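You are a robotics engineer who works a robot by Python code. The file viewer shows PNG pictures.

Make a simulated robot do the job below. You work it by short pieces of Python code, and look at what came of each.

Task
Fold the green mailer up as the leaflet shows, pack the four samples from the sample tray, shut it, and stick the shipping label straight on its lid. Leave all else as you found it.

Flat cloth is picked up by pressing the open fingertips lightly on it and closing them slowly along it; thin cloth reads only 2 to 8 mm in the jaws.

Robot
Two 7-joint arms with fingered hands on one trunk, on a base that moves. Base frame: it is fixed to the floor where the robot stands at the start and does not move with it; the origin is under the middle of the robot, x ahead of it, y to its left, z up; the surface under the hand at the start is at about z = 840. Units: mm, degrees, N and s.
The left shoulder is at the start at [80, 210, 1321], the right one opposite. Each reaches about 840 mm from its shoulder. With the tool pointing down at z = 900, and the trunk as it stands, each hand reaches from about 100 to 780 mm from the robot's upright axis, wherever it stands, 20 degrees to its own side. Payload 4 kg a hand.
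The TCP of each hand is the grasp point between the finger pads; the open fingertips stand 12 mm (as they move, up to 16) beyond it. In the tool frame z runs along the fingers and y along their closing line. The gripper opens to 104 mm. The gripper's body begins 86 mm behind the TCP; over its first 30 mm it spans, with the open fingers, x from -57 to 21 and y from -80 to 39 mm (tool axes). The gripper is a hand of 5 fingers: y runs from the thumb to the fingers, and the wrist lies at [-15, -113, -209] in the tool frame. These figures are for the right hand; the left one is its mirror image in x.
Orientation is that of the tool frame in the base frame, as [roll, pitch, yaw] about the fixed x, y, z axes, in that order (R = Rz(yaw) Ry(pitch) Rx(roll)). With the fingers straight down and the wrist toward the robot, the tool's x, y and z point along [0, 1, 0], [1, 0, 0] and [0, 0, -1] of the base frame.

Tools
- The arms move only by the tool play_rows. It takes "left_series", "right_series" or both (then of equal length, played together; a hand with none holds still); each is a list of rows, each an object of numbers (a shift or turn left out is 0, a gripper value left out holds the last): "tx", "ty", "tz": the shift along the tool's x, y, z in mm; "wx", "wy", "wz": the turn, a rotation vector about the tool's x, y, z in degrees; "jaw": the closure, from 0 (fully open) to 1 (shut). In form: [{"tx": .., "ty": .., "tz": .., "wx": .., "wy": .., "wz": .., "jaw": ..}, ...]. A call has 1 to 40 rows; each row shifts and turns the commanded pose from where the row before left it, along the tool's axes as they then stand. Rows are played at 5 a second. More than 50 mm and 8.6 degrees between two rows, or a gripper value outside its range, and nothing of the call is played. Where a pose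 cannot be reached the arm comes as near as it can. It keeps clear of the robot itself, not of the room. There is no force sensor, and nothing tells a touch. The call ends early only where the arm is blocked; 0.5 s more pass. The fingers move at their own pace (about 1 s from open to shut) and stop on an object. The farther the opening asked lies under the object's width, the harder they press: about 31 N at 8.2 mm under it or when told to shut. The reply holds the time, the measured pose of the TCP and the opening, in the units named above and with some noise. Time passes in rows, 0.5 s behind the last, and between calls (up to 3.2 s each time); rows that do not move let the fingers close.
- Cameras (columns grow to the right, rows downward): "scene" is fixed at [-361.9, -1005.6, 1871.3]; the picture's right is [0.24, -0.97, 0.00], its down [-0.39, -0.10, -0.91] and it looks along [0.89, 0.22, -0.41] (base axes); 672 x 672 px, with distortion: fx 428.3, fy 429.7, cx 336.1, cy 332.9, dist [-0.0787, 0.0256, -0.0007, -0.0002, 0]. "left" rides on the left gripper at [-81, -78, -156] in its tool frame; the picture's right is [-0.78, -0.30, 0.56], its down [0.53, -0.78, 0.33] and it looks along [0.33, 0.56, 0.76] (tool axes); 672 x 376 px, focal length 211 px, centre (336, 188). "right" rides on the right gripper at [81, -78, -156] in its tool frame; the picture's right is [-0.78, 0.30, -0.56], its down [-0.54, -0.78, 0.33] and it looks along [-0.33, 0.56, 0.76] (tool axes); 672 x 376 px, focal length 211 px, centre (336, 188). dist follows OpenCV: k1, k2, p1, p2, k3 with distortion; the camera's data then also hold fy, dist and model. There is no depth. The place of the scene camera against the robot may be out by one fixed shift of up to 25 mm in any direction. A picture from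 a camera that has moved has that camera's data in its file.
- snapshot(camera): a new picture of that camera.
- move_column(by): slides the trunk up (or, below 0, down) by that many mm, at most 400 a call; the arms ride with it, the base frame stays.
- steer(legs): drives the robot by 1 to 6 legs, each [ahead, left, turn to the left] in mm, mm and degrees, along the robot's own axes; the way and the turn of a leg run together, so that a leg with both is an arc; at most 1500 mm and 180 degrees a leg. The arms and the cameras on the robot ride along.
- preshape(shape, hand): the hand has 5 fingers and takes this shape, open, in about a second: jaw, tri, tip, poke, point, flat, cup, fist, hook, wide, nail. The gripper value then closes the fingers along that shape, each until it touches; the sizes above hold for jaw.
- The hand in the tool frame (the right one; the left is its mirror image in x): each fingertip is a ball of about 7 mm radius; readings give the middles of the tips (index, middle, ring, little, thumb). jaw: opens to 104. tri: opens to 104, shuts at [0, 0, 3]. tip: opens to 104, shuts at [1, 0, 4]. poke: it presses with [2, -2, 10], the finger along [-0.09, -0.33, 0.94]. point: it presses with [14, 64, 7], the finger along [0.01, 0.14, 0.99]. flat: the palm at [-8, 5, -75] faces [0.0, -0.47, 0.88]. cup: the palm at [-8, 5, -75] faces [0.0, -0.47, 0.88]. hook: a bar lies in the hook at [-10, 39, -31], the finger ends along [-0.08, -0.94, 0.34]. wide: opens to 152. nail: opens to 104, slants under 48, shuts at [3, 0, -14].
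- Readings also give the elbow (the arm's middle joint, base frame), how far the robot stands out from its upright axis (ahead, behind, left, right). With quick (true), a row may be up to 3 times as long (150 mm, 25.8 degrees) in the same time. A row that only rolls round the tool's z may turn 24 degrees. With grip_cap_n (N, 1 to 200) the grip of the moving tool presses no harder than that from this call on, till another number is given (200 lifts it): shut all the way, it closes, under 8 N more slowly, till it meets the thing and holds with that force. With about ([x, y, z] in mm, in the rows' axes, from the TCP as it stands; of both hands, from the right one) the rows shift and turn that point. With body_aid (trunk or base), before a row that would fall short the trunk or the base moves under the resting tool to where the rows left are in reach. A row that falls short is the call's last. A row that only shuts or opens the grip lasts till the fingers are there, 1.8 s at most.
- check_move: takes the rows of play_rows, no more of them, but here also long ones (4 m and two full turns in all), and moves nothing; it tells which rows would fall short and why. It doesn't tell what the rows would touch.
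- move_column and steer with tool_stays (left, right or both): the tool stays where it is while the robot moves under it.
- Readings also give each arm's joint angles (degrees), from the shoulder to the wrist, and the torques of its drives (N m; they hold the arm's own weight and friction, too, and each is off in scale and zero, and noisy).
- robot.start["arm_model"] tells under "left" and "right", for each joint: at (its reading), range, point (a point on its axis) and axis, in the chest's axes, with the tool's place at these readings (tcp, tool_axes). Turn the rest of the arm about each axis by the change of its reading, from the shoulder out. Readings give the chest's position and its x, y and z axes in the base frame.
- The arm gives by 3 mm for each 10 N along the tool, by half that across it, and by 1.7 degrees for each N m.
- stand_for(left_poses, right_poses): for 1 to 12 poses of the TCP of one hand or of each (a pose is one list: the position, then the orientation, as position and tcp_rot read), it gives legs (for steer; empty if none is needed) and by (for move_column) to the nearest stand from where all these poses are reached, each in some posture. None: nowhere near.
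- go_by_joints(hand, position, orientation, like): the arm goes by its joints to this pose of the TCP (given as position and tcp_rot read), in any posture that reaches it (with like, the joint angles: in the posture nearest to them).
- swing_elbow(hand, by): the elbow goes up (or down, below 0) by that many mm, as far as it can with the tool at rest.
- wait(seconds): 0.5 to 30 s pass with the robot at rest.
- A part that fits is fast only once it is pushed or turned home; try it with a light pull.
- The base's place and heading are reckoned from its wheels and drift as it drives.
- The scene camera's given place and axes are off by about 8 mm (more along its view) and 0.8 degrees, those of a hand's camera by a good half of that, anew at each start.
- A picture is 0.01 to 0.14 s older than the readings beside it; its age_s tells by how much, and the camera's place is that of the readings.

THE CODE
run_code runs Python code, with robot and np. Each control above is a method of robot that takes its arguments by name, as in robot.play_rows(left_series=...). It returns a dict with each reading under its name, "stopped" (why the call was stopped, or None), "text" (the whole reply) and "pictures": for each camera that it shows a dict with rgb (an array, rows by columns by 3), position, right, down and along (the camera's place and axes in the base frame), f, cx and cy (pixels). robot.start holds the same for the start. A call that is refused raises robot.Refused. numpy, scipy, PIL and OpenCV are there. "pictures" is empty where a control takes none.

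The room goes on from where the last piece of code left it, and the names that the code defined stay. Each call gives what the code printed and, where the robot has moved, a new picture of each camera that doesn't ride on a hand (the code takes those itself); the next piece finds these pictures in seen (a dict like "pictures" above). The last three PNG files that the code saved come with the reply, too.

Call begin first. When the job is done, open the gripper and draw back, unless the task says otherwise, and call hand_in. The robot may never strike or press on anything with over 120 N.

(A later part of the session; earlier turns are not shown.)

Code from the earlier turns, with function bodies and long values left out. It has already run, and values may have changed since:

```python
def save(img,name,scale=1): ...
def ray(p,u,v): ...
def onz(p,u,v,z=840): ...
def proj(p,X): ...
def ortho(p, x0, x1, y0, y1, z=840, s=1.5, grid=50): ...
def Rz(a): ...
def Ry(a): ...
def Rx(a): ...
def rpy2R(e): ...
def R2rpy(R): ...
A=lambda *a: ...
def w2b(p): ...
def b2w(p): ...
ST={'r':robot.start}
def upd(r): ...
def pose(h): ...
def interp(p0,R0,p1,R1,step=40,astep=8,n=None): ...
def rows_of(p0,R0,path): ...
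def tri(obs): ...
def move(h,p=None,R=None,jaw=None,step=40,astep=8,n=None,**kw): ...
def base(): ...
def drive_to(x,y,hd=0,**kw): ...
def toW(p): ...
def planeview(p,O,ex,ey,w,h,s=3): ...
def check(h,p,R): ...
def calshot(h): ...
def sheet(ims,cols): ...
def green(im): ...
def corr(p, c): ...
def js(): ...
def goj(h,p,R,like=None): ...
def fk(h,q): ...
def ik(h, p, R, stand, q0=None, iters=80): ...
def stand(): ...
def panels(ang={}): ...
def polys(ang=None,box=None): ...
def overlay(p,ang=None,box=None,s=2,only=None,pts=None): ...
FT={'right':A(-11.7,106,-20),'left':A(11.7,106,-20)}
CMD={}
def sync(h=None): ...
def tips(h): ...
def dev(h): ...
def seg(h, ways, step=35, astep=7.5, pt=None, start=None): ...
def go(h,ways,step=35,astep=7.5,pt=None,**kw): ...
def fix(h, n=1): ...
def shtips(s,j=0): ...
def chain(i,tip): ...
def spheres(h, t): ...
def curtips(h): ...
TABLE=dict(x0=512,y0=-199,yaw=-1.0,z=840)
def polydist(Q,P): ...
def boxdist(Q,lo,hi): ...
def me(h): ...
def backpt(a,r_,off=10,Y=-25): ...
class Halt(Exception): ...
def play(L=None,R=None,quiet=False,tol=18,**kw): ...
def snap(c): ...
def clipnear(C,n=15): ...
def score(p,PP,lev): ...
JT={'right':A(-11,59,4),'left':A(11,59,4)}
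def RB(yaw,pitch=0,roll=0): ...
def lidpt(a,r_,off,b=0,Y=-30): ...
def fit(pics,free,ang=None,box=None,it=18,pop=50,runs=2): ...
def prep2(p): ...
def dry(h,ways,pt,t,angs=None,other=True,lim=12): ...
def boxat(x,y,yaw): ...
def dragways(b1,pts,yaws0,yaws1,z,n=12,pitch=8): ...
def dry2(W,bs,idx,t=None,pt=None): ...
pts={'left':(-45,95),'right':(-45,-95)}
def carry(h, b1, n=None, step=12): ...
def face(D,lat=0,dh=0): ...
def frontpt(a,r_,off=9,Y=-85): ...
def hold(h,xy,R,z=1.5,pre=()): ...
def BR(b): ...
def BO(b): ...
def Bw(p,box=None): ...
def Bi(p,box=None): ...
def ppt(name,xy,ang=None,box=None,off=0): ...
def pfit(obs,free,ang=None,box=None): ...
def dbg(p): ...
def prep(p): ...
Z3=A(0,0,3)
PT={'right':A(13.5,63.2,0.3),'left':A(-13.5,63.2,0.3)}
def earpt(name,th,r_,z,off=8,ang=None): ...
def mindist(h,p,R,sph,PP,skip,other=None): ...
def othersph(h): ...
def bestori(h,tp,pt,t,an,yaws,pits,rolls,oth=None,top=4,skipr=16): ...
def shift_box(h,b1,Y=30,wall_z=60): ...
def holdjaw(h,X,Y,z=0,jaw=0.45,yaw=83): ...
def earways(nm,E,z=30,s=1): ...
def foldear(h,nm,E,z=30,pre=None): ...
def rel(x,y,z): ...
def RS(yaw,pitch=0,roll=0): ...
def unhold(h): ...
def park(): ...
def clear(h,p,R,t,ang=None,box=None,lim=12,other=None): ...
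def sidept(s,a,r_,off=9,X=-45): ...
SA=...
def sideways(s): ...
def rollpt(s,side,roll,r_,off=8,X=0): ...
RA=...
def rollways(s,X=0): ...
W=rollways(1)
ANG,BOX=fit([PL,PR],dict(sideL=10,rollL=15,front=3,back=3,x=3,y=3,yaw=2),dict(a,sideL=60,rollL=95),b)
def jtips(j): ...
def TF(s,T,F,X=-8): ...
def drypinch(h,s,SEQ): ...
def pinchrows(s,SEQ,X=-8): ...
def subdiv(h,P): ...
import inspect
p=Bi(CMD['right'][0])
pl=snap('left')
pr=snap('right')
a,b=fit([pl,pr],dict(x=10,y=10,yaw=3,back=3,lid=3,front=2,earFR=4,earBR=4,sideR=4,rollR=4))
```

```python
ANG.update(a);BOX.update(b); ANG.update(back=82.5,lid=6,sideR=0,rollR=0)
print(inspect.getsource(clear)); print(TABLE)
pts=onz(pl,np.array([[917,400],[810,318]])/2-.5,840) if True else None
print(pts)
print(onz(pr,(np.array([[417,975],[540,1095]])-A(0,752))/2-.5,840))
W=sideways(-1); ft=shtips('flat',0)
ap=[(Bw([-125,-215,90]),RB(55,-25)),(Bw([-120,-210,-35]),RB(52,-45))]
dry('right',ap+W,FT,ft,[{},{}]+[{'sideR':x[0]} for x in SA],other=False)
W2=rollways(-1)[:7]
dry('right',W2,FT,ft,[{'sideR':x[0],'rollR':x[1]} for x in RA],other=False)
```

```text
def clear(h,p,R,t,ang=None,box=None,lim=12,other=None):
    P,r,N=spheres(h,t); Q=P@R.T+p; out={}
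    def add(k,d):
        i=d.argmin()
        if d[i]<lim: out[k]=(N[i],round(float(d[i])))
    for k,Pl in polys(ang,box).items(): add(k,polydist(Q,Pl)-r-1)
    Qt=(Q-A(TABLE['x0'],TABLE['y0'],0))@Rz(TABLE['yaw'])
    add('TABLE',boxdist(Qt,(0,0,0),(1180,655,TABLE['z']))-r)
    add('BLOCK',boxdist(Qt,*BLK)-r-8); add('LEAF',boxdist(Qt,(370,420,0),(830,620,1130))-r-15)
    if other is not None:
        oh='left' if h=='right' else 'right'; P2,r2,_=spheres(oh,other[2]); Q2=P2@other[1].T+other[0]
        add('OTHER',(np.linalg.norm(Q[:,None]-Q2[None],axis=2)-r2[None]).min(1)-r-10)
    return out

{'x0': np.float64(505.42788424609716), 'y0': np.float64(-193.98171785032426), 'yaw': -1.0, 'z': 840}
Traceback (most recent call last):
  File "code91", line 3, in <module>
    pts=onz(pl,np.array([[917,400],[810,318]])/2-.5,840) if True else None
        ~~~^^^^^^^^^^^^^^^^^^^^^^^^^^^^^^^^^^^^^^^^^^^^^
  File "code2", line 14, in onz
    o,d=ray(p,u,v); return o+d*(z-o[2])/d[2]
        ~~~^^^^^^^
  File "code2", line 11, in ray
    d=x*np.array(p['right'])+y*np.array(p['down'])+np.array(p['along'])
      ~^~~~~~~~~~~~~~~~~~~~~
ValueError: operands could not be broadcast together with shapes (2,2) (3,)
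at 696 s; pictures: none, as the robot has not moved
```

```python
for u,v in [(917,400),(810,318),(600,700)]: print(onz(pl,u/2-.5,v/2-.5,840))
for u,v in [(417,975),(540,1095),(800,1390)]: print(onz(pr,u/2-.5,(v-752)/2-.5,840))
W=sideways(-1); ft=shtips('flat',0)
ap=[(Bw([-125,-215,90]),RB(55,-25)),(Bw([-120,-210,-35]),RB(52,-45))]
dry('right',ap+W,FT,ft,[{},{}]+[{'sideR':x[0]} for x in SA],other=False)
W2=rollways(-1)[:7]
dry('right',W2,FT,ft,[{'sideR':x[0],'rollR':x[1]} for x in RA],other=False)
```

```text
[ 507.1 -195.2  840. ]
[ 622.7 -202.2  840. ]
[520.1 172.7 840. ]
[ 515.1 -200.8  840. ]
[ 640.8 -215.3  840. ]
[ 995.4 -287.9  840. ]
Traceback (most recent call last):
  File "code92", line 5, in <module>
    dry('right',ap+W,FT,ft,[{},{}]+[{'sideR':x[0]} for x in SA],other=False)
    ~~~^^^^^^^^^^^^^^^^^^^^^^^^^^^^^^^^^^^^^^^^^^^^^^^^^^^^^^^^^^^^^^^^^^^^^
  File "code33", line 12, in dry
    p=w[0]-w[1]@pt; q,e,m,el=ik(h,p,w[1],stand(),q)
           ~~~~^~~
ValueError: matmul: Input operand 1 does not have enough dimensions (has 0, gufunc core with signature (n?,k),(k,m?)->(n?,m?) requires 1)
at 696 s; pictures: none, as the robot has not moved
```

```python
print(FT,PT,JT,Z3, ft)
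```

```text
{'right': array([-11.7, 106. , -20. ]), 'left': array([ 11.7, 106. , -20. ])} {'right': array([13.5, 63.2,  0.3]), 'left': array([-13.5,  63.2,   0.3])} {'right': array([-11.,  59.,   4.]), 'left': array([11., 59.,  4.])} [0. 0. 3.] [[ 11.7  95.5 -23. ]
 [-11.7 106.  -20. ]
 [-33.5  97.5 -24. ]
 [-54.6  76.5 -36.2]
 [ 40.7  55.6 -47.2]]
at 696 s; pictures: none, as the robot has not moved
```

```python
TABLE['x0']=510; TABLE['y0']=-198
dry('right',ap+W,FT['right'],ft,[{},{}]+[{'sideR':x[0]} for x in SA],other=False)
W2=rollways(-1)[:7]
dry('right',W2,FT['right'],ft,[{'sideR':x[0],'rollR':x[1]} for x in RA],other=False)
```

```text
0 {} {} ik 0 18 elb [ 493. -767. 1099.]
1 {} {} ik 0 28 elb [ 542. -661. 1018.]
2 {'sideR': 0} {} ik 0 29 elb [ 579. -635.  999.]
3 {'sideR': 0} {'sideR': ('middle1', 1), 'stripR': ('middle1', 1), 'rollR': ('middle1', 2)} ik 0 33 elb [ 567. -641. 1004.]
4 {'sideR': 15} {'sideR': ('middle1', 1), 'stripR': ('middle1', 1), 'rollR': ('middle1', 2)} ik 0 45 elb [ 562. -668. 1010.]
5 {'sideR': 30} {'sideR': ('index1', 0), 'stripR': ('index1', 2), 'rollR': ('index1', 3)} ik 0 45 elb [ 585. -701. 1011.]
6 {'sideR': 45} {'sideR': ('middle2', 1), 'stripR': ('index1', 4), 'rollR': ('index1', 6)} ik 0 46 elb [ 625. -723. 1009.]
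7 {'sideR': 60} {'sideR': ('middle2', 1), 'stripR': ('middle1', 7), 'rollR': ('index1', 9)} ik 0 48 elb [ 653. -715. 1003.]
8 {'sideR': 75} {'sideR': ('middle2', 1), 'stripR': ('middle1', 10)} ik 0 38 elb [ 658. -678.  992.]
9 {'sideR': 90} {'sideR': ('middle2', 0), 'earFR': ('middle2', 1)} ik 0 34 elb [ 655. -653.  987.]
0 {'sideR': 45, 'rollR': 0} {'rollR': ('middle2', 6)} ik 0 13 elb [ 709. -619.  986.]
1 {'sideR': 55, 'rollR': 0} {'rollR': ('middle2', 1)} ik 0 14 elb [ 704. -617.  986.]
2 {'sideR': 72, 'rollR': 2} {'rollR': ('middle2', 1)} ik 0 17 elb [ 709. -618.  986.]
3 {'sideR': 90, 'rollR': 8} {'rollR': ('middle2', 0)} ik 0 24 elb [ 732. -621.  990.]
4 {'sideR': 91, 'rollR': 30} {'rollR': ('middle2', 0)} ik 0 36 elb [ 836. -638. 1034.]
5 {'sideR': 91, 'rollR': 60} {'rollR': ('middle2', 0)} ik 0 41 elb [ 914. -585. 1109.]
6 {'sideR': 91, 'rollR': 90} {'rollR': ('middle2', 0)} ik 0 36 elb [ 923. -523. 1146.]
at 696 s; pictures: none, as the robot has not moved
```

```python
upd(robot.preshape(shape='flat',hand='right')); 
for X,Y,j in [(0,-30,.45),(16,36,.55)]:
    R=RB(-83); print(clear('left',Bw([X,Y,0])-R@Z3,R,jtips(j)), ik('left',Bw([X,Y,0])-R@Z3,R,stand(),ST['r']['left_joint angles'])[1:])
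go('left',[(Bw([-40,20,190]),RB(-75))],step=30)
holdjaw('left',0,-30)
go('right',ap[:1],pt=FT['right'],step=25)
pl=snap('left');pr=snap('right')
save(np.vstack([overlay(pl),overlay(pr)]),'a.png',1)
```

```text
{'base': ('thumb2', -8), 'TABLE': ('middle2', -7)} (np.float64(1.1457157353758233e-13), np.float64(38.9768362026944), array([ 328.6, -182.3, 1050.2]))
{'base': ('thumb2', -8), 'back': ('little1', 8), 'lid': ('palm', 12), 'TABLE': ('middle2', -7)} (np.float64(2.5460839292419616e-13), np.float64(35.27759064176067), array([ 323. , -165.8, 1064.5]))
  left err [-2.1 -1.4  0. ] [0.1 0.2 0. ]
  left fixed (array([-0.3,  0.6, -0.6]), array([-0.1,  0.1, -0.1]))
  left err [ 0.5 -0.2 10.4] [-0.  -0.8 -0.1]
[ 15.9 -63.7  10.1  -4.4   6.5   9.9] [-0.9 -5.4 -4.2 -5.2 -2.2 -0.2 -0.2]
  right err [-2.1  1.7 -0.4] [-0.   0.1  0. ]
at 706 s; pictures: scene, a.png
```

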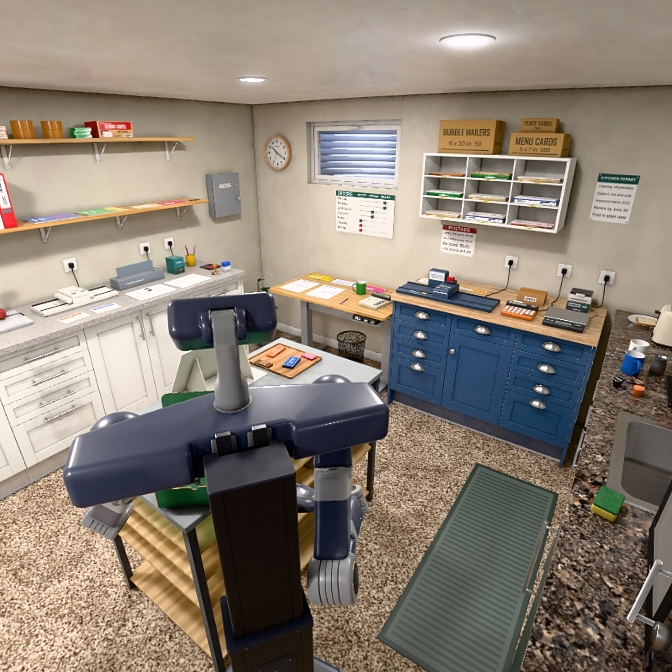

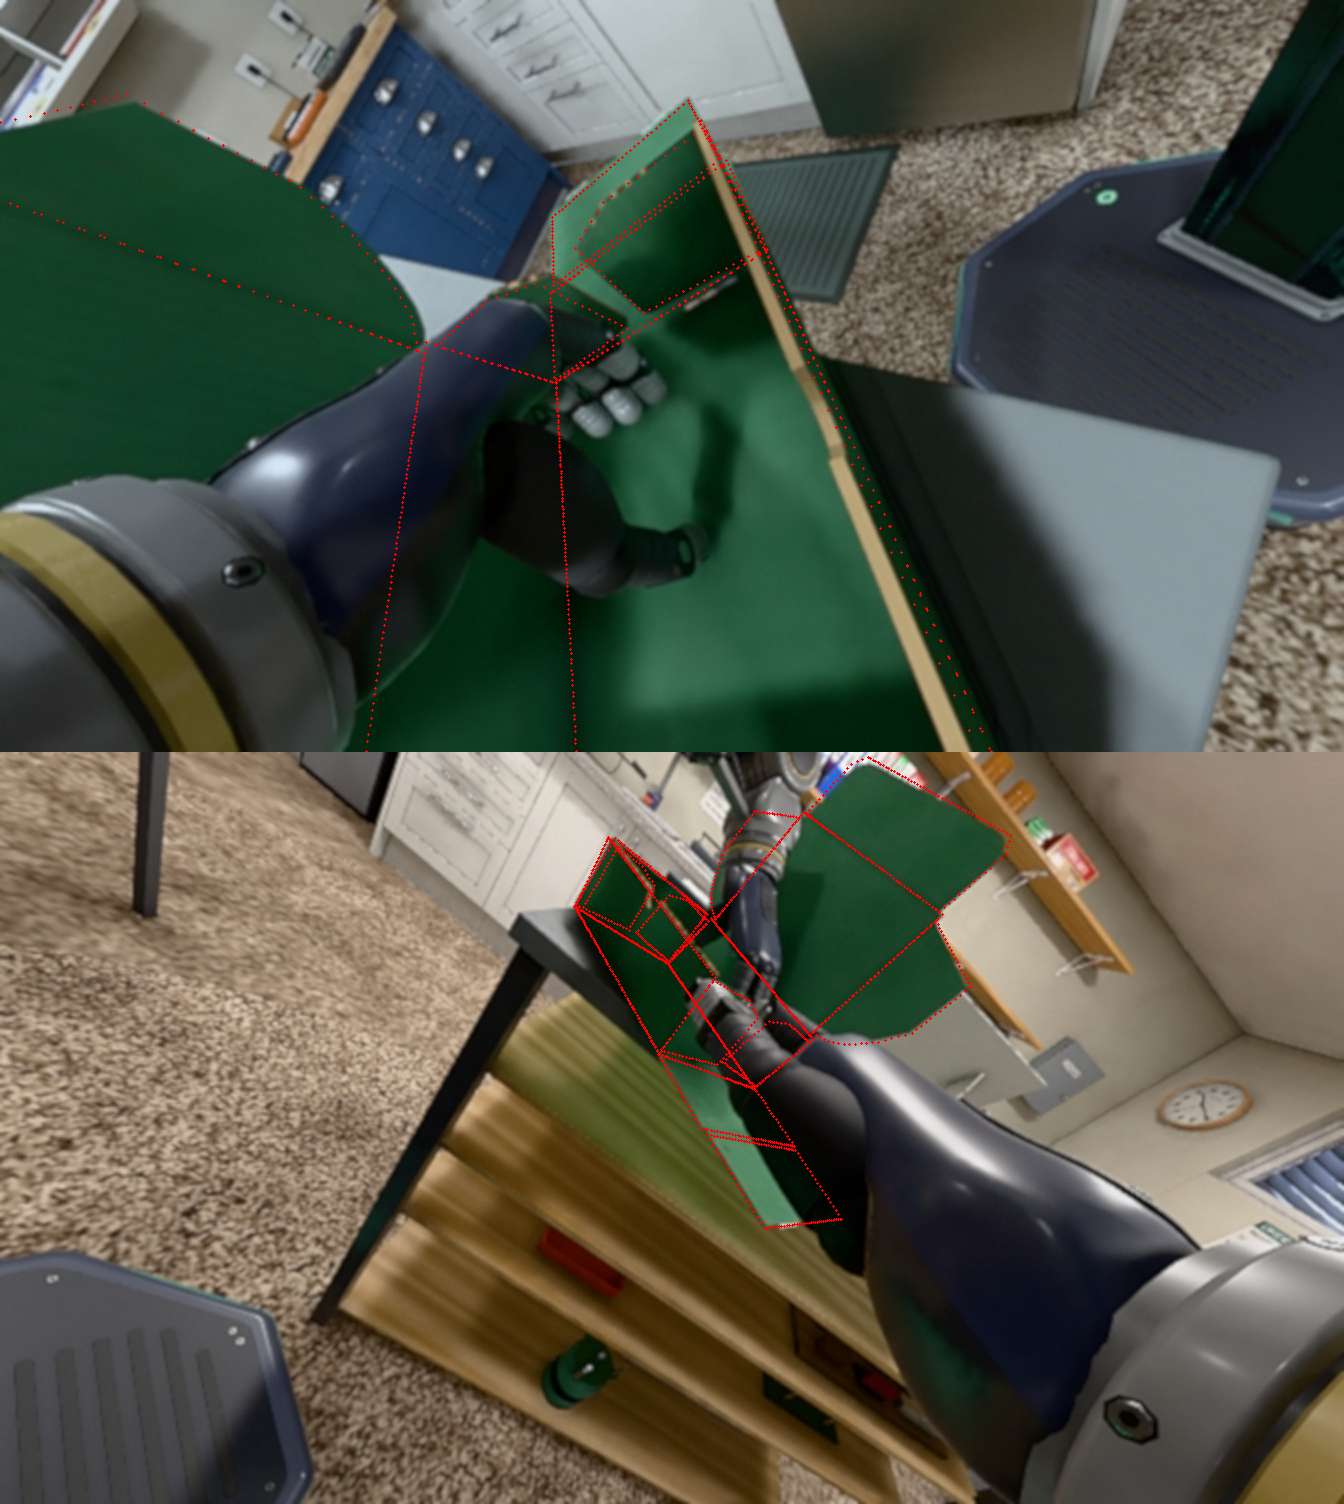

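```python
go('right',ap[1:]+W[:1],pt=FT['right'],step=20); fix('right')
go('right',W[1:5],pt=FT['right'],step=8)
pl1=snap('left')
go('right',W[5:],pt=FT['right'],step=8)
pl=snap('left');pr=snap('right')
an=dict(ANG,sideR=90)
save(np.vstack([overlay(pl1,dict(ANG,sideR=45)),overlay(pl,an),overlay(pr,an)]),'a.png',0.75); print(dev('left'))
```

```text
right err [-1.5  2.  -0.1] [-0.  -0.  -0.1]
  right fixed (array([ 1.4, -0.9,  0.1]), array([-0. ,  0.1, -0.1]))
  right err [ 2.1 -0.6 -0.3] [-0.1 -0.3  0.1]
  right err [ 3.6 -1.4 -0.6] [ 0.2  0.2 -0.1]
(array([ 3.8, -2.8, 10.3]), array([-0.1, -0.7,  0. ]))
at 716 s; pictures: scene, a.png
```

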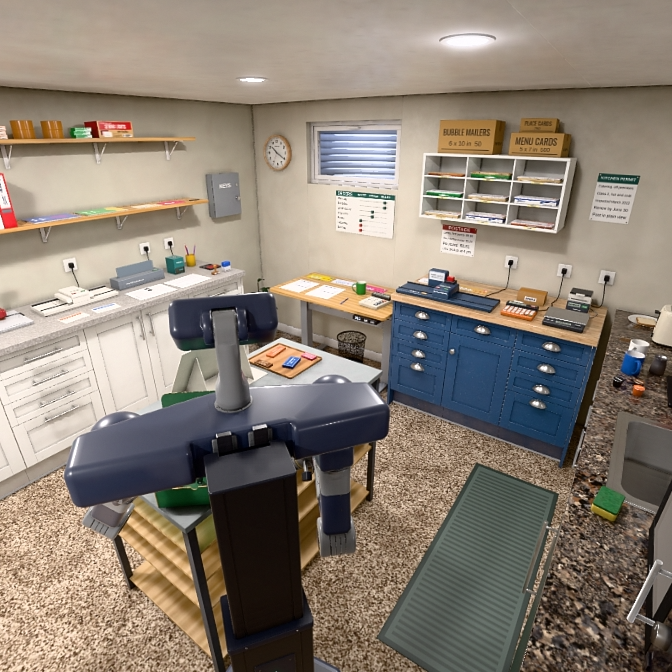

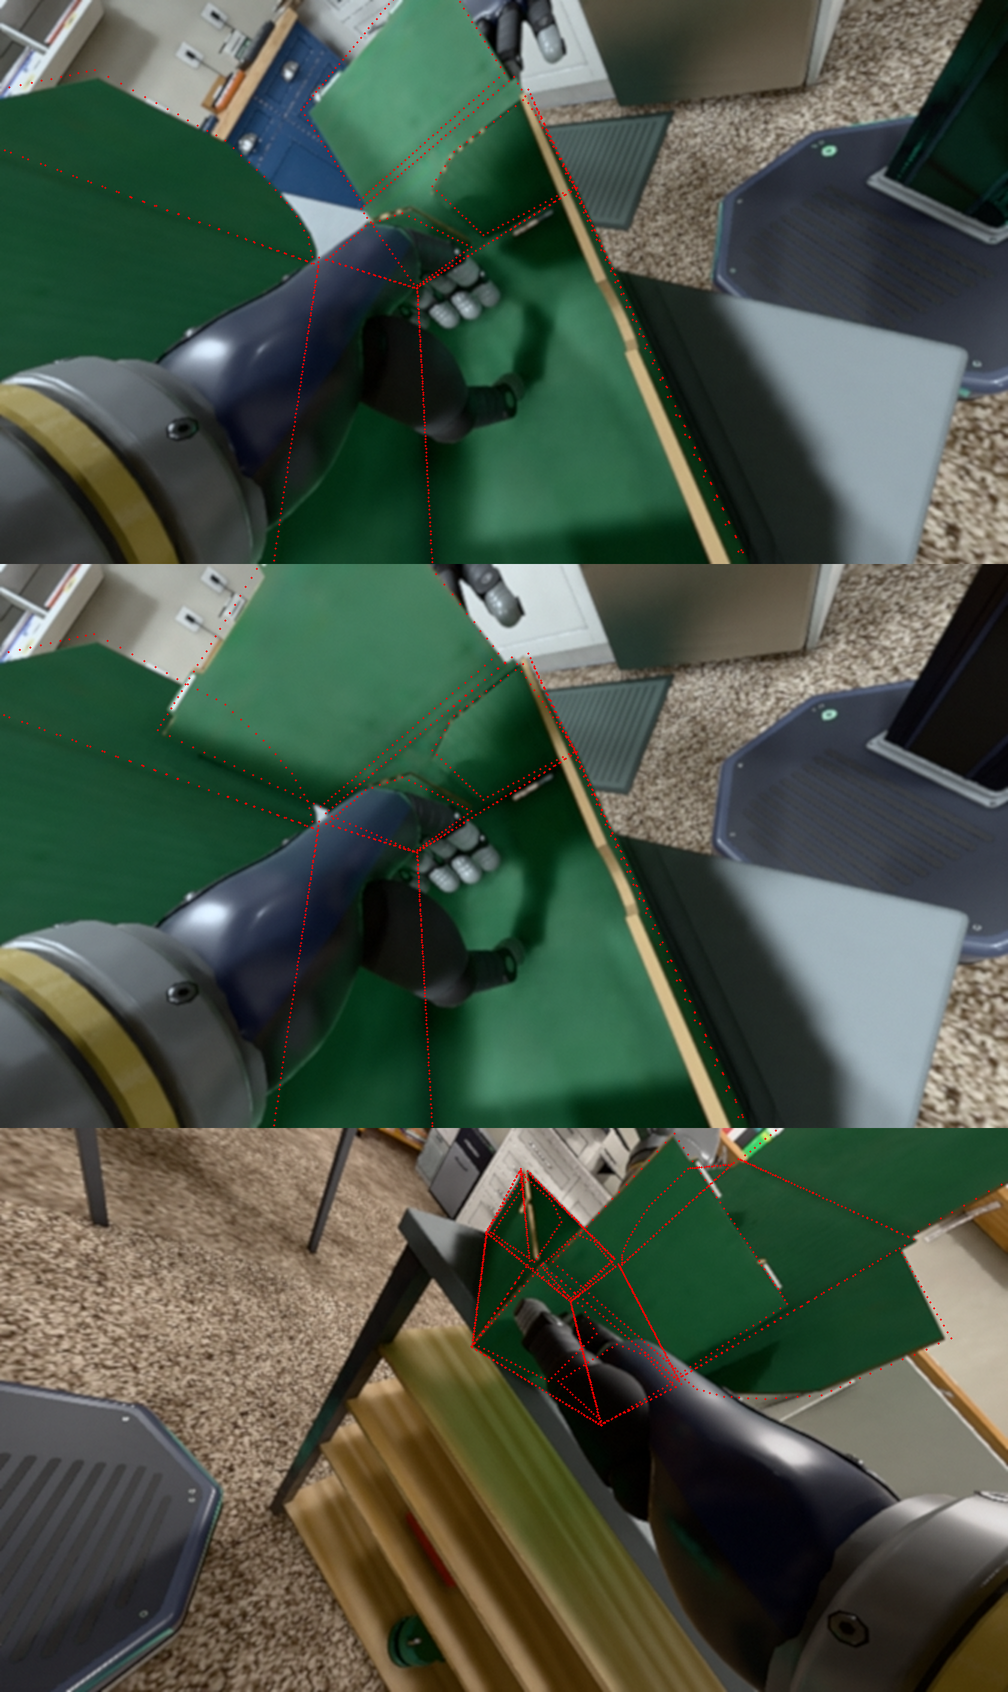

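```python
go('right',[W[6],W[5],W[4],(Bw([-38,-215,35]),RB(72,-28)),(Bw([-25,-270,50]),RB(80,-22))],pt=FT['right'],step=14)
R=RB(-83)
go('left',[(Bw([0,-30,24]),R,0.55),(Bw([14,36,24]),R,0.55)],pt=Z3,step=12); fix('left')
pl=snap('left');pr=snap('right')
a,b=fit([pl,pr],dict(x=3,y=3,yaw=2,back=3,lid=3,sideR=10,rollR=5),dict(ANG,sideR=57))
save(np.vstack([overlay(pl,a,b),overlay(pr,a,b)]),'a.png',1)
```

```text
right err [ 2.7 -1.4 -1.7] [ 0.3  0.5 -0.1]
  left err [ 0.9 -0.4 -0.3] [ 0.  -0.4  0. ]
  left fixed (array([-0.2,  1.8,  0.3]), array([-0.2,  0.2,  0. ]))
fit {'x': 651.1, 'y': -100.9, 'yaw': 40.9, 'back': 84.2, 'lid': 2.8, 'sideR': 53.3, 'rollR': -2.8} [12092, 12005] spread [2.3 1.3 0.9 0.7 1.1 0.9 1.4]
at 722 s; pictures: scene, a.png
```

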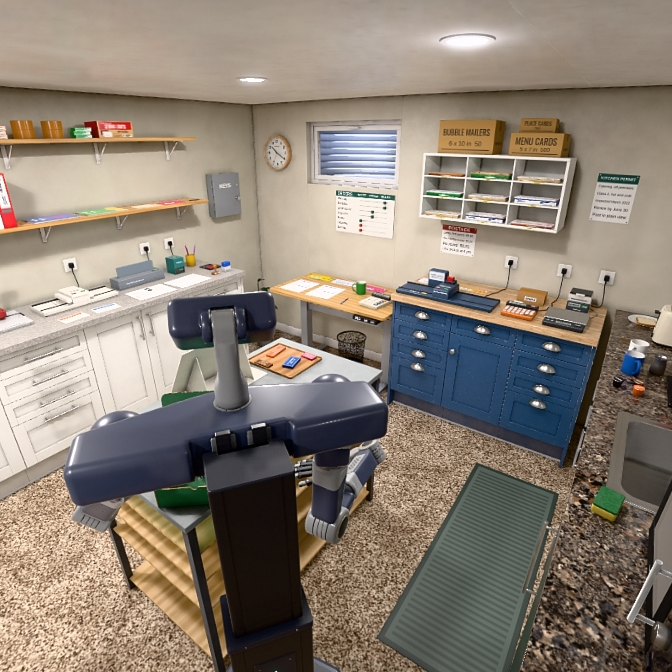

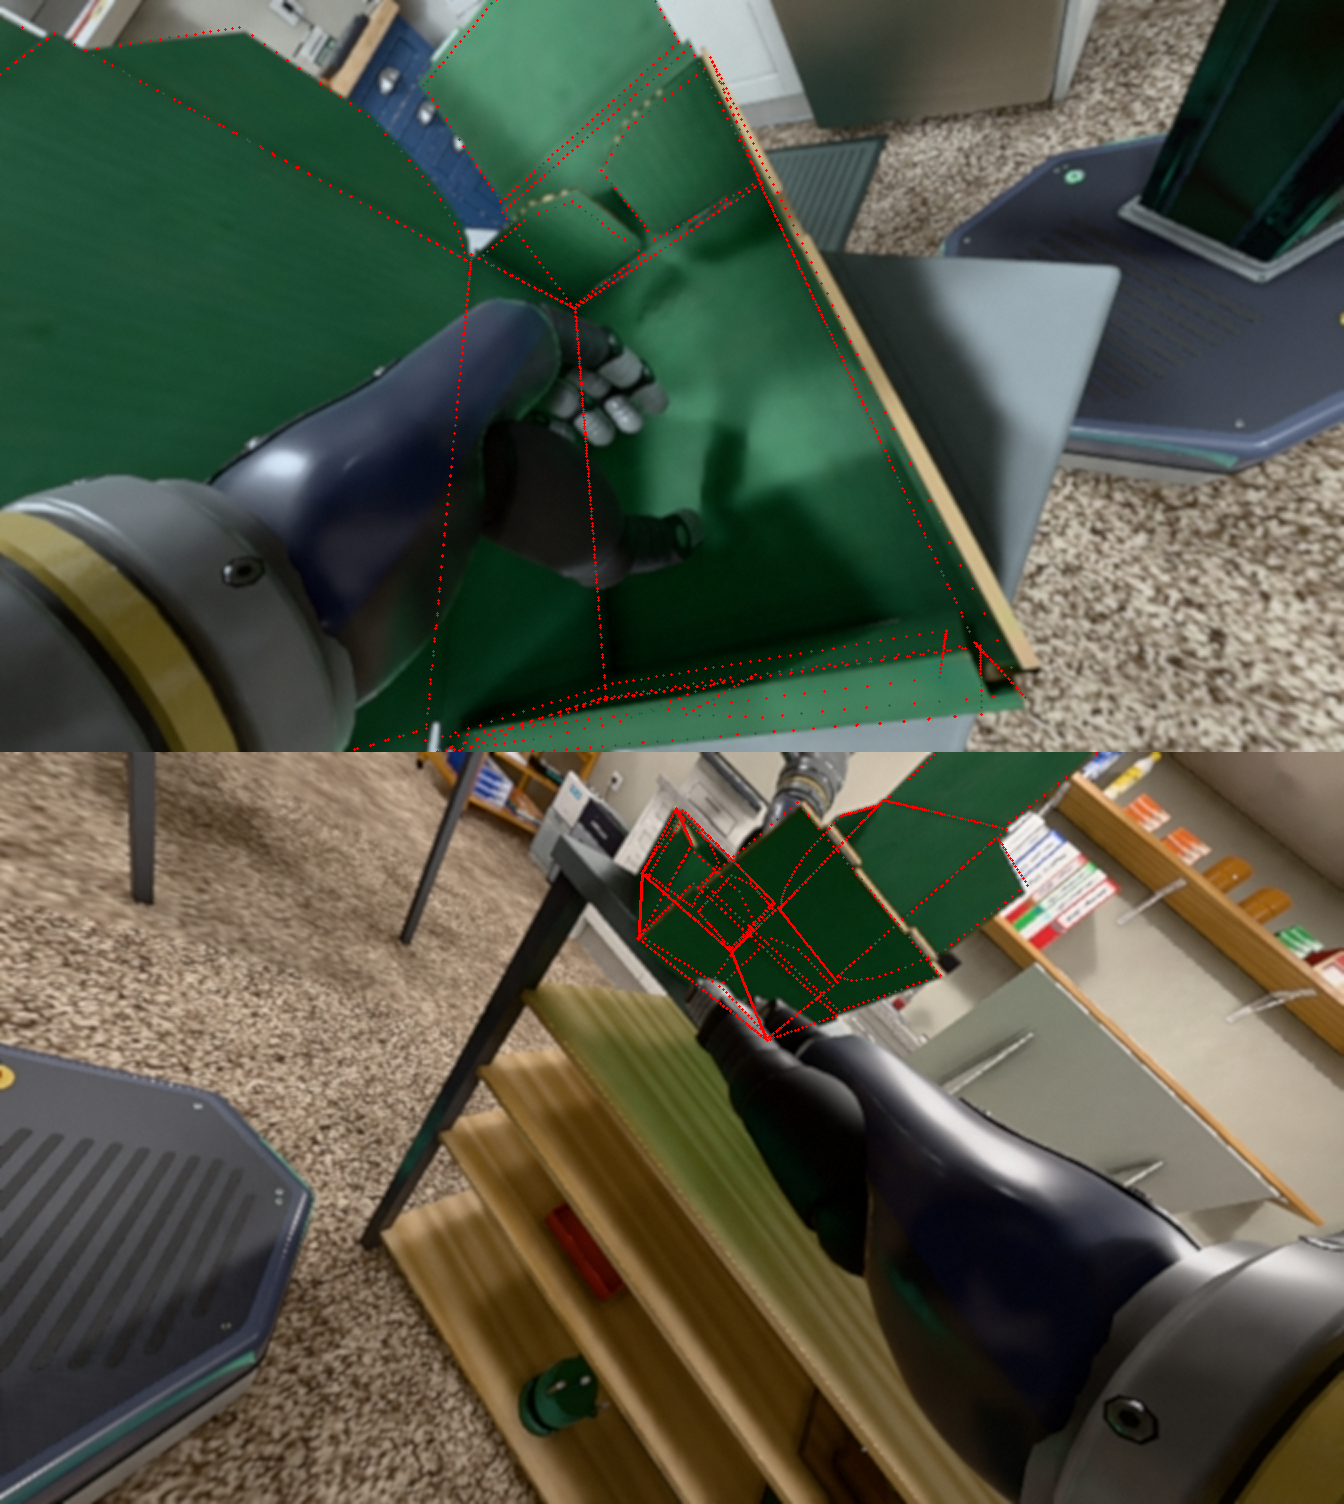

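```python
a,b=fit([pl,pr],dict(x=3,y=3,yaw=2,back=3,lid=3,sideR=4,rollR=4,front=4,earFR=4,earBR=4,sideL=2),a,b,runs=3)
ANG.update(a);BOX.update(b);ANG['sideL']=90
R=RB(-83)
t0=np.array(ST['r']['left_joint torques'])
go('left',[(Bw([14,36,24]),R),(Bw([14,36,0]),R)],pt=Z3,step=6);print(np.array(ST['r']['left_joint torques'])-t0)
pl2=snap('left')
save(np.vstack([overlay(pl,a,b),overlay(pl2)]),'a.png',1)
W2=rollways(-1)[:7]+[(rollpt(-1,91,ro,55),RB(86,p_)) for ro,p_ in [(105,26),(120,33),(132,39),(142,44)]]
ap2=[(Bw([-20,-275,120]),RB(80,-18)),(Bw([0,-245,85]),RB(86,-25))]
dry('right',ap2+W2,FT['right'],ft,[{},{}]+[{'sideR':max(53,x[0]),'rollR':x[1]} for x in RA[:7]]+[{'sideR':91,'rollR':x} for x in (105,120,132,142)])
```

```text
fit {'x': 650.3, 'y': -107.3, 'yaw': 42.3, 'back': 83.0, 'lid': 3.3, 'sideR': 52.8, 'rollR': 0.9, 'front': 88.9, 'earFR': 91.8, 'earBR': 99.6, 'sideL': 86.2} [12773, 12740, 12703] spread [ 5.3  5.2  0.3  3.6  4.9  5.2  9.   0.1  0.6 10.7 11.5]
  left err [-0.9  1.6 10.3] [-0.   0.1  0.1]
[ 0.1 -7.  -4.2 -5.3 -2.5  0.6 -0.4]
0 {} {} ik 0 2 elb [ 684. -611.  988.]
1 {} {} ik 0 11 elb [ 712. -619.  991.]
2 {'sideR': 53, 'rollR': 0} {} ik 0 13 elb [ 705. -617.  990.]
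3 {'sideR': 55, 'rollR': 0} {'rollR': ('middle2', 1)} ik 0 14 elb [ 701. -616.  989.]
4 {'sideR': 72, 'rollR': 2} {'rollR': ('middle2', 1)} ik 0 17 elb [ 705. -617.  990.]
5 {'sideR': 90, 'rollR': 8} {'rollR': ('middle2', 0)} ik 0 24 elb [ 726. -619.  993.]
6 {'sideR': 91, 'rollR': 30} {'rollR': ('middle2', 0)} ik 0 35 elb [ 826. -635. 1032.]
7 {'sideR': 91, 'rollR': 60} {'rollR': ('middle2', 0)} ik 0 41 elb [ 911. -584. 1109.]
8 {'sideR': 91, 'rollR': 90} {'rollR': ('middle2', 0)} ik 0 36 elb [ 921. -522. 1147.]
9 {'sideR': 91, 'rollR': 105} {'rollR': ('middle2', 0)} ik 0 33 elb [ 917. -494. 1160.]
10 {'sideR': 91, 'rollR': 120} {'rollR': ('middle2', 0)} ik 0 29 elb [ 908. -466. 1174.]
11 {'sideR': 91, 'rollR': 132} {'rollR': ('middle2', 0)} ik 0 26 elb [ 898. -443. 1184.]
12 {'sideR': 91, 'rollR': 142} {'rollR': ('middle2', 0)} ik 0 23 elb [ 887. -427. 1190.]
at 724 s; pictures: scene, a.png
```

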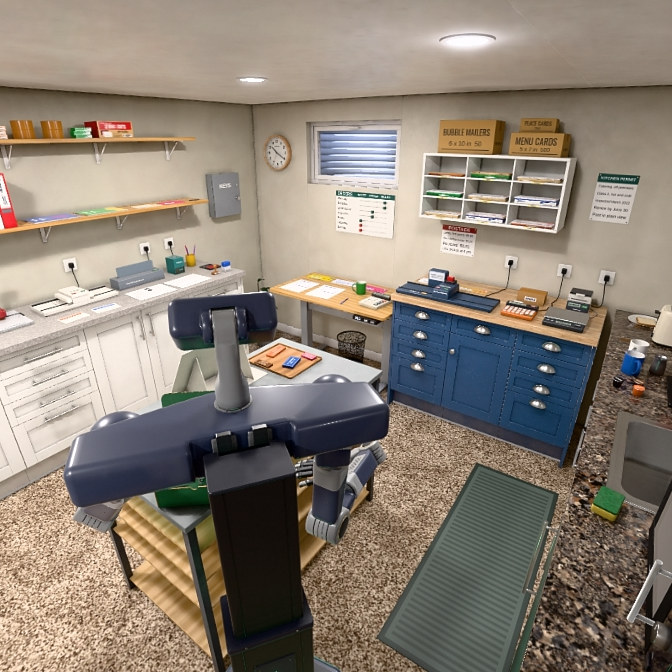

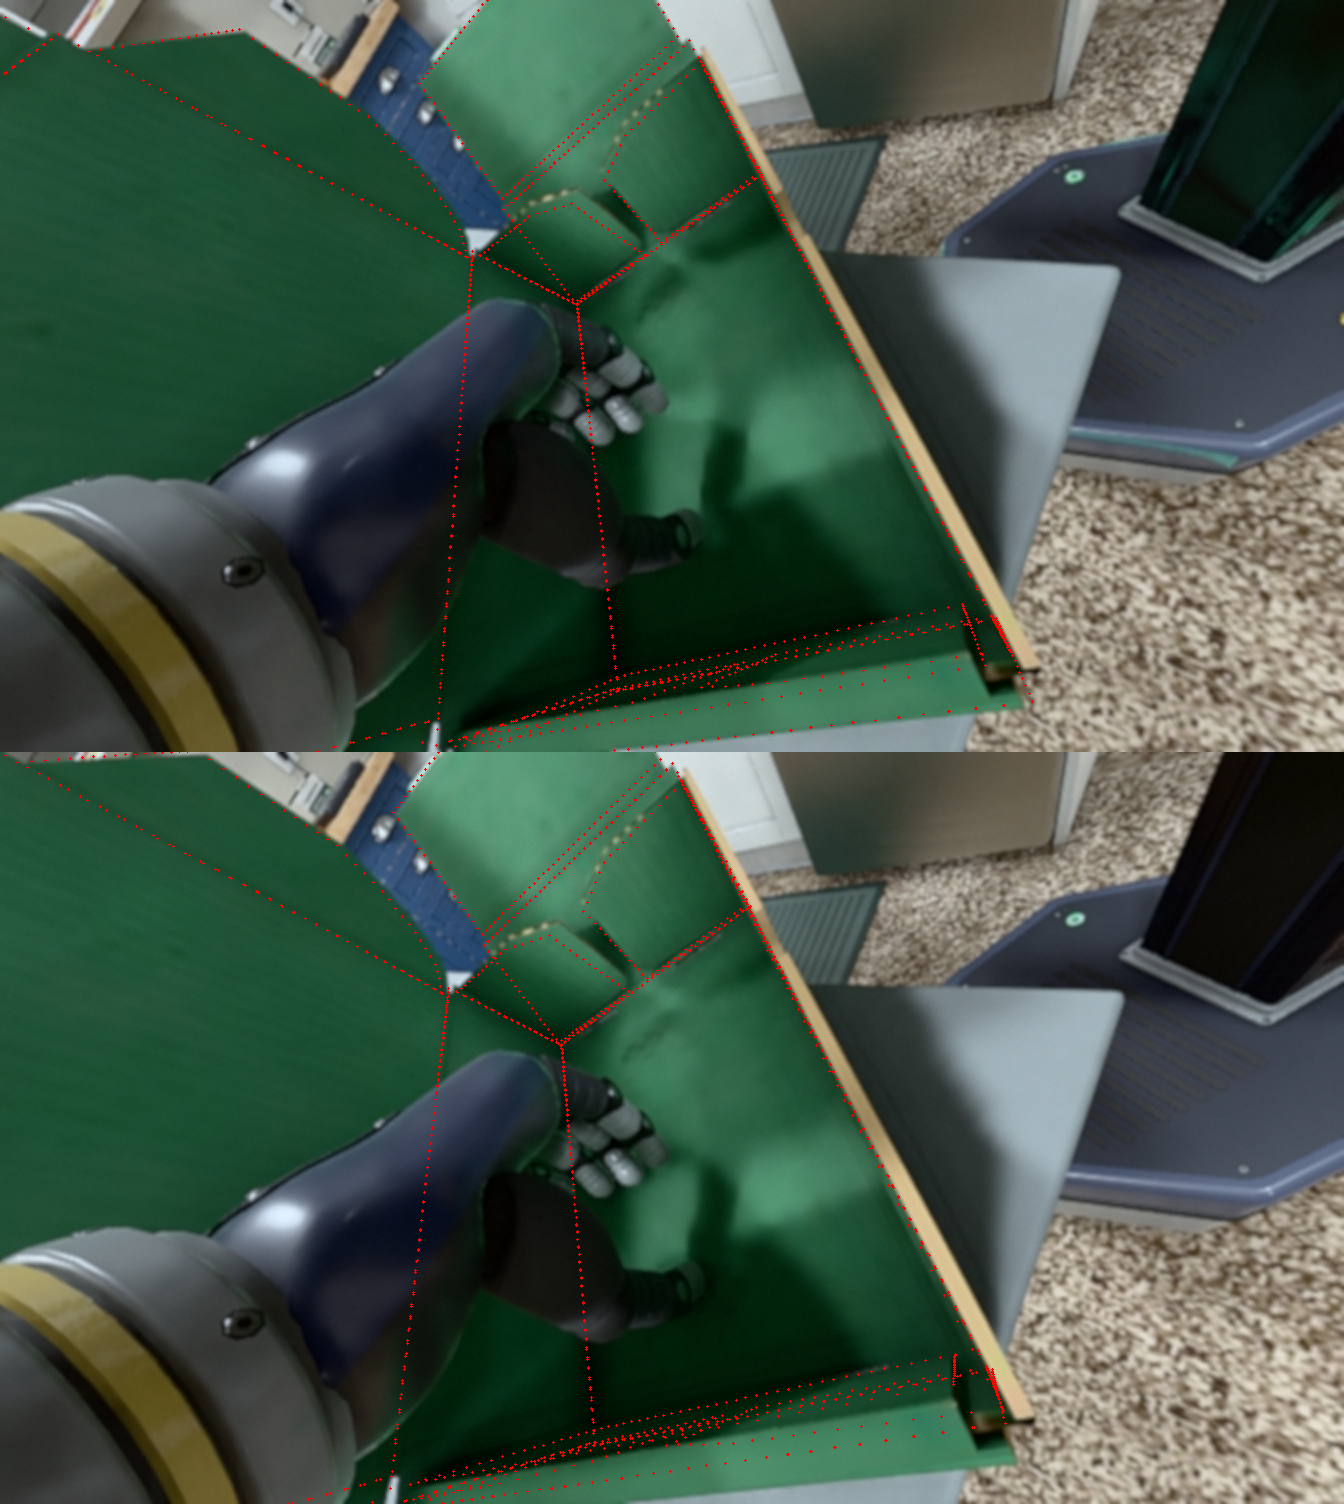

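```python
go('right',[(Bw([-15,-270,80]),RB(80,-22))]+ap2[1:]+W2[:1],pt=FT['right'],step=20); fix('right')
go('right',W2[1:5],pt=FT['right'],step=8); p1=snap('left'); print(dev('left'))
go('right',W2[5:7],pt=FT['right'],step=8); p2=snap('left'); pr=snap('right'); print(dev('left'))
save(np.vstack([overlay(p1,dict(ANG,sideR=91,rollR=30)),overlay(p2,dict(ANG,sideR=91,rollR=90)),overlay(pr,dict(ANG,sideR=91,rollR=90))]),'a.png',0.75)
```

```text
right err [1.3 0.7 0.3] [-0.3  0.1  0.2]
  right fixed (array([ 0.1, -2.5,  0.3]), array([-0.1,  0.1,  0.1]))
  right err [ 1.1 -0.8  0.5] [ 0.3  0.3 -0.4]
(array([-0.8,  1.4, 11.2]), array([-0. , -0. ,  0.2]))
  right err [0.6 0.7 0.7] [ 0.4  0.3 -0.3]
(array([-0.7,  1.6, 11.5]), array([-0.2, -0.2,  0.4]))
at 733 s; pictures: scene, a.png
```

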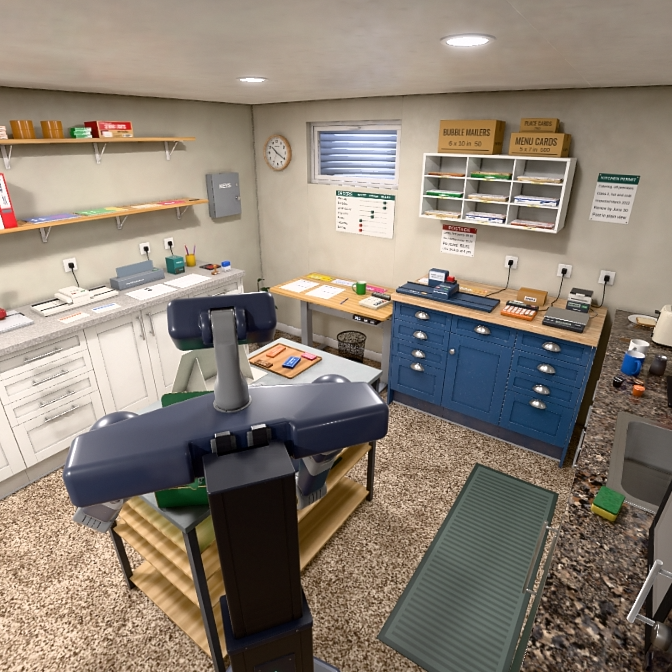

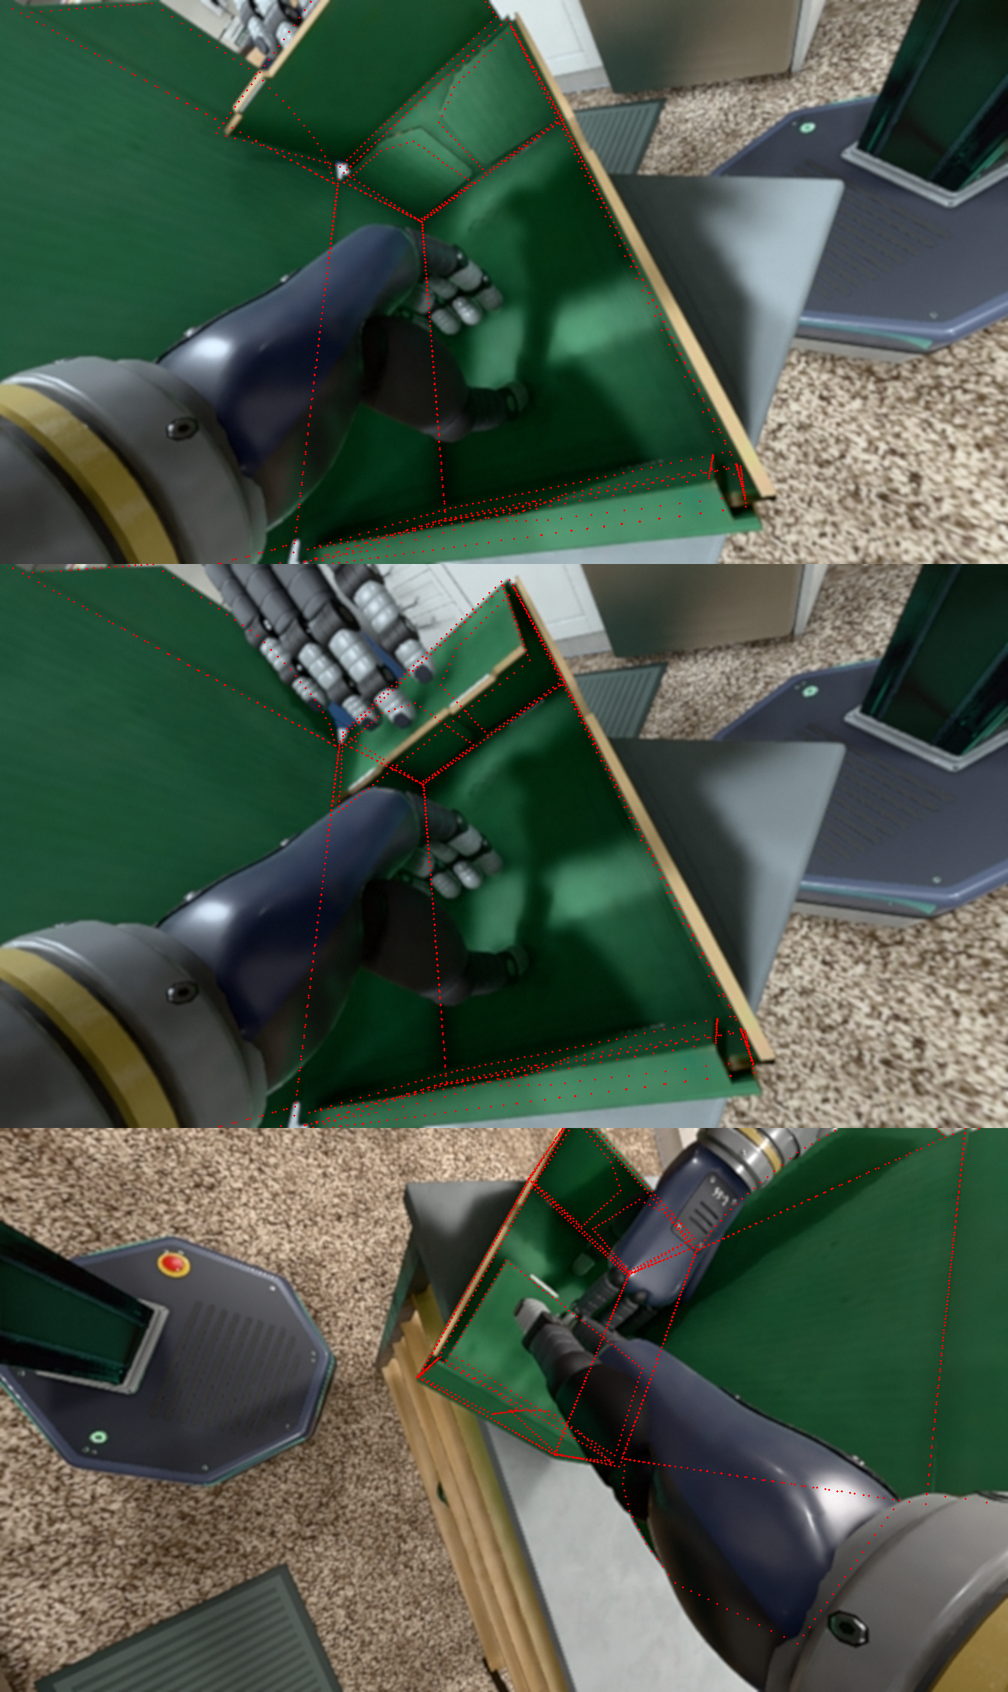

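```python
go('right',W2[7:],pt=FT['right'],step=7); p1=snap('left'); print(dev('left'))
go('right',W2[9:5:-1]+[(Bw([0,-85,130]),RB(86,15)),(Bw([0,-120,170]),RB(86,10))],pt=FT['right'],step=14)
pl=snap('left');pr=snap('right')
a,b=fit([pl,pr],dict(x=2,y=3,yaw=1,back=2,lid=2,sideR=8,rollR=8,front=3),dict(ANG,sideR=64,rollR=87))
save(np.vstack([overlay(p1,dict(ANG,sideR=91,rollR=142)),overlay(pl,a,b),overlay(pr,a,b)]),'a.png',0.75)
```

```text
right err [-0.5  1.2  0.8] [0.4 0.1 0.1]
(array([-0.8,  1.9, 11.1]), array([-0. , -0. ,  0.4]))
  right err [ 0.2 -1.7 -0.6] [ 0.2  0.2 -0.1]
fit {'x': 647.6, 'y': -105.1, 'yaw': 41.7, 'back': 81.8, 'lid': 6.3, 'sideR': 62.0, 'rollR': 87.7, 'front': 89.3} [14777, 14765] spread [0.1 0.1 0.1 0.  0.1 2.9 2.6 0.2]
at 739 s; pictures: scene, a.png
```

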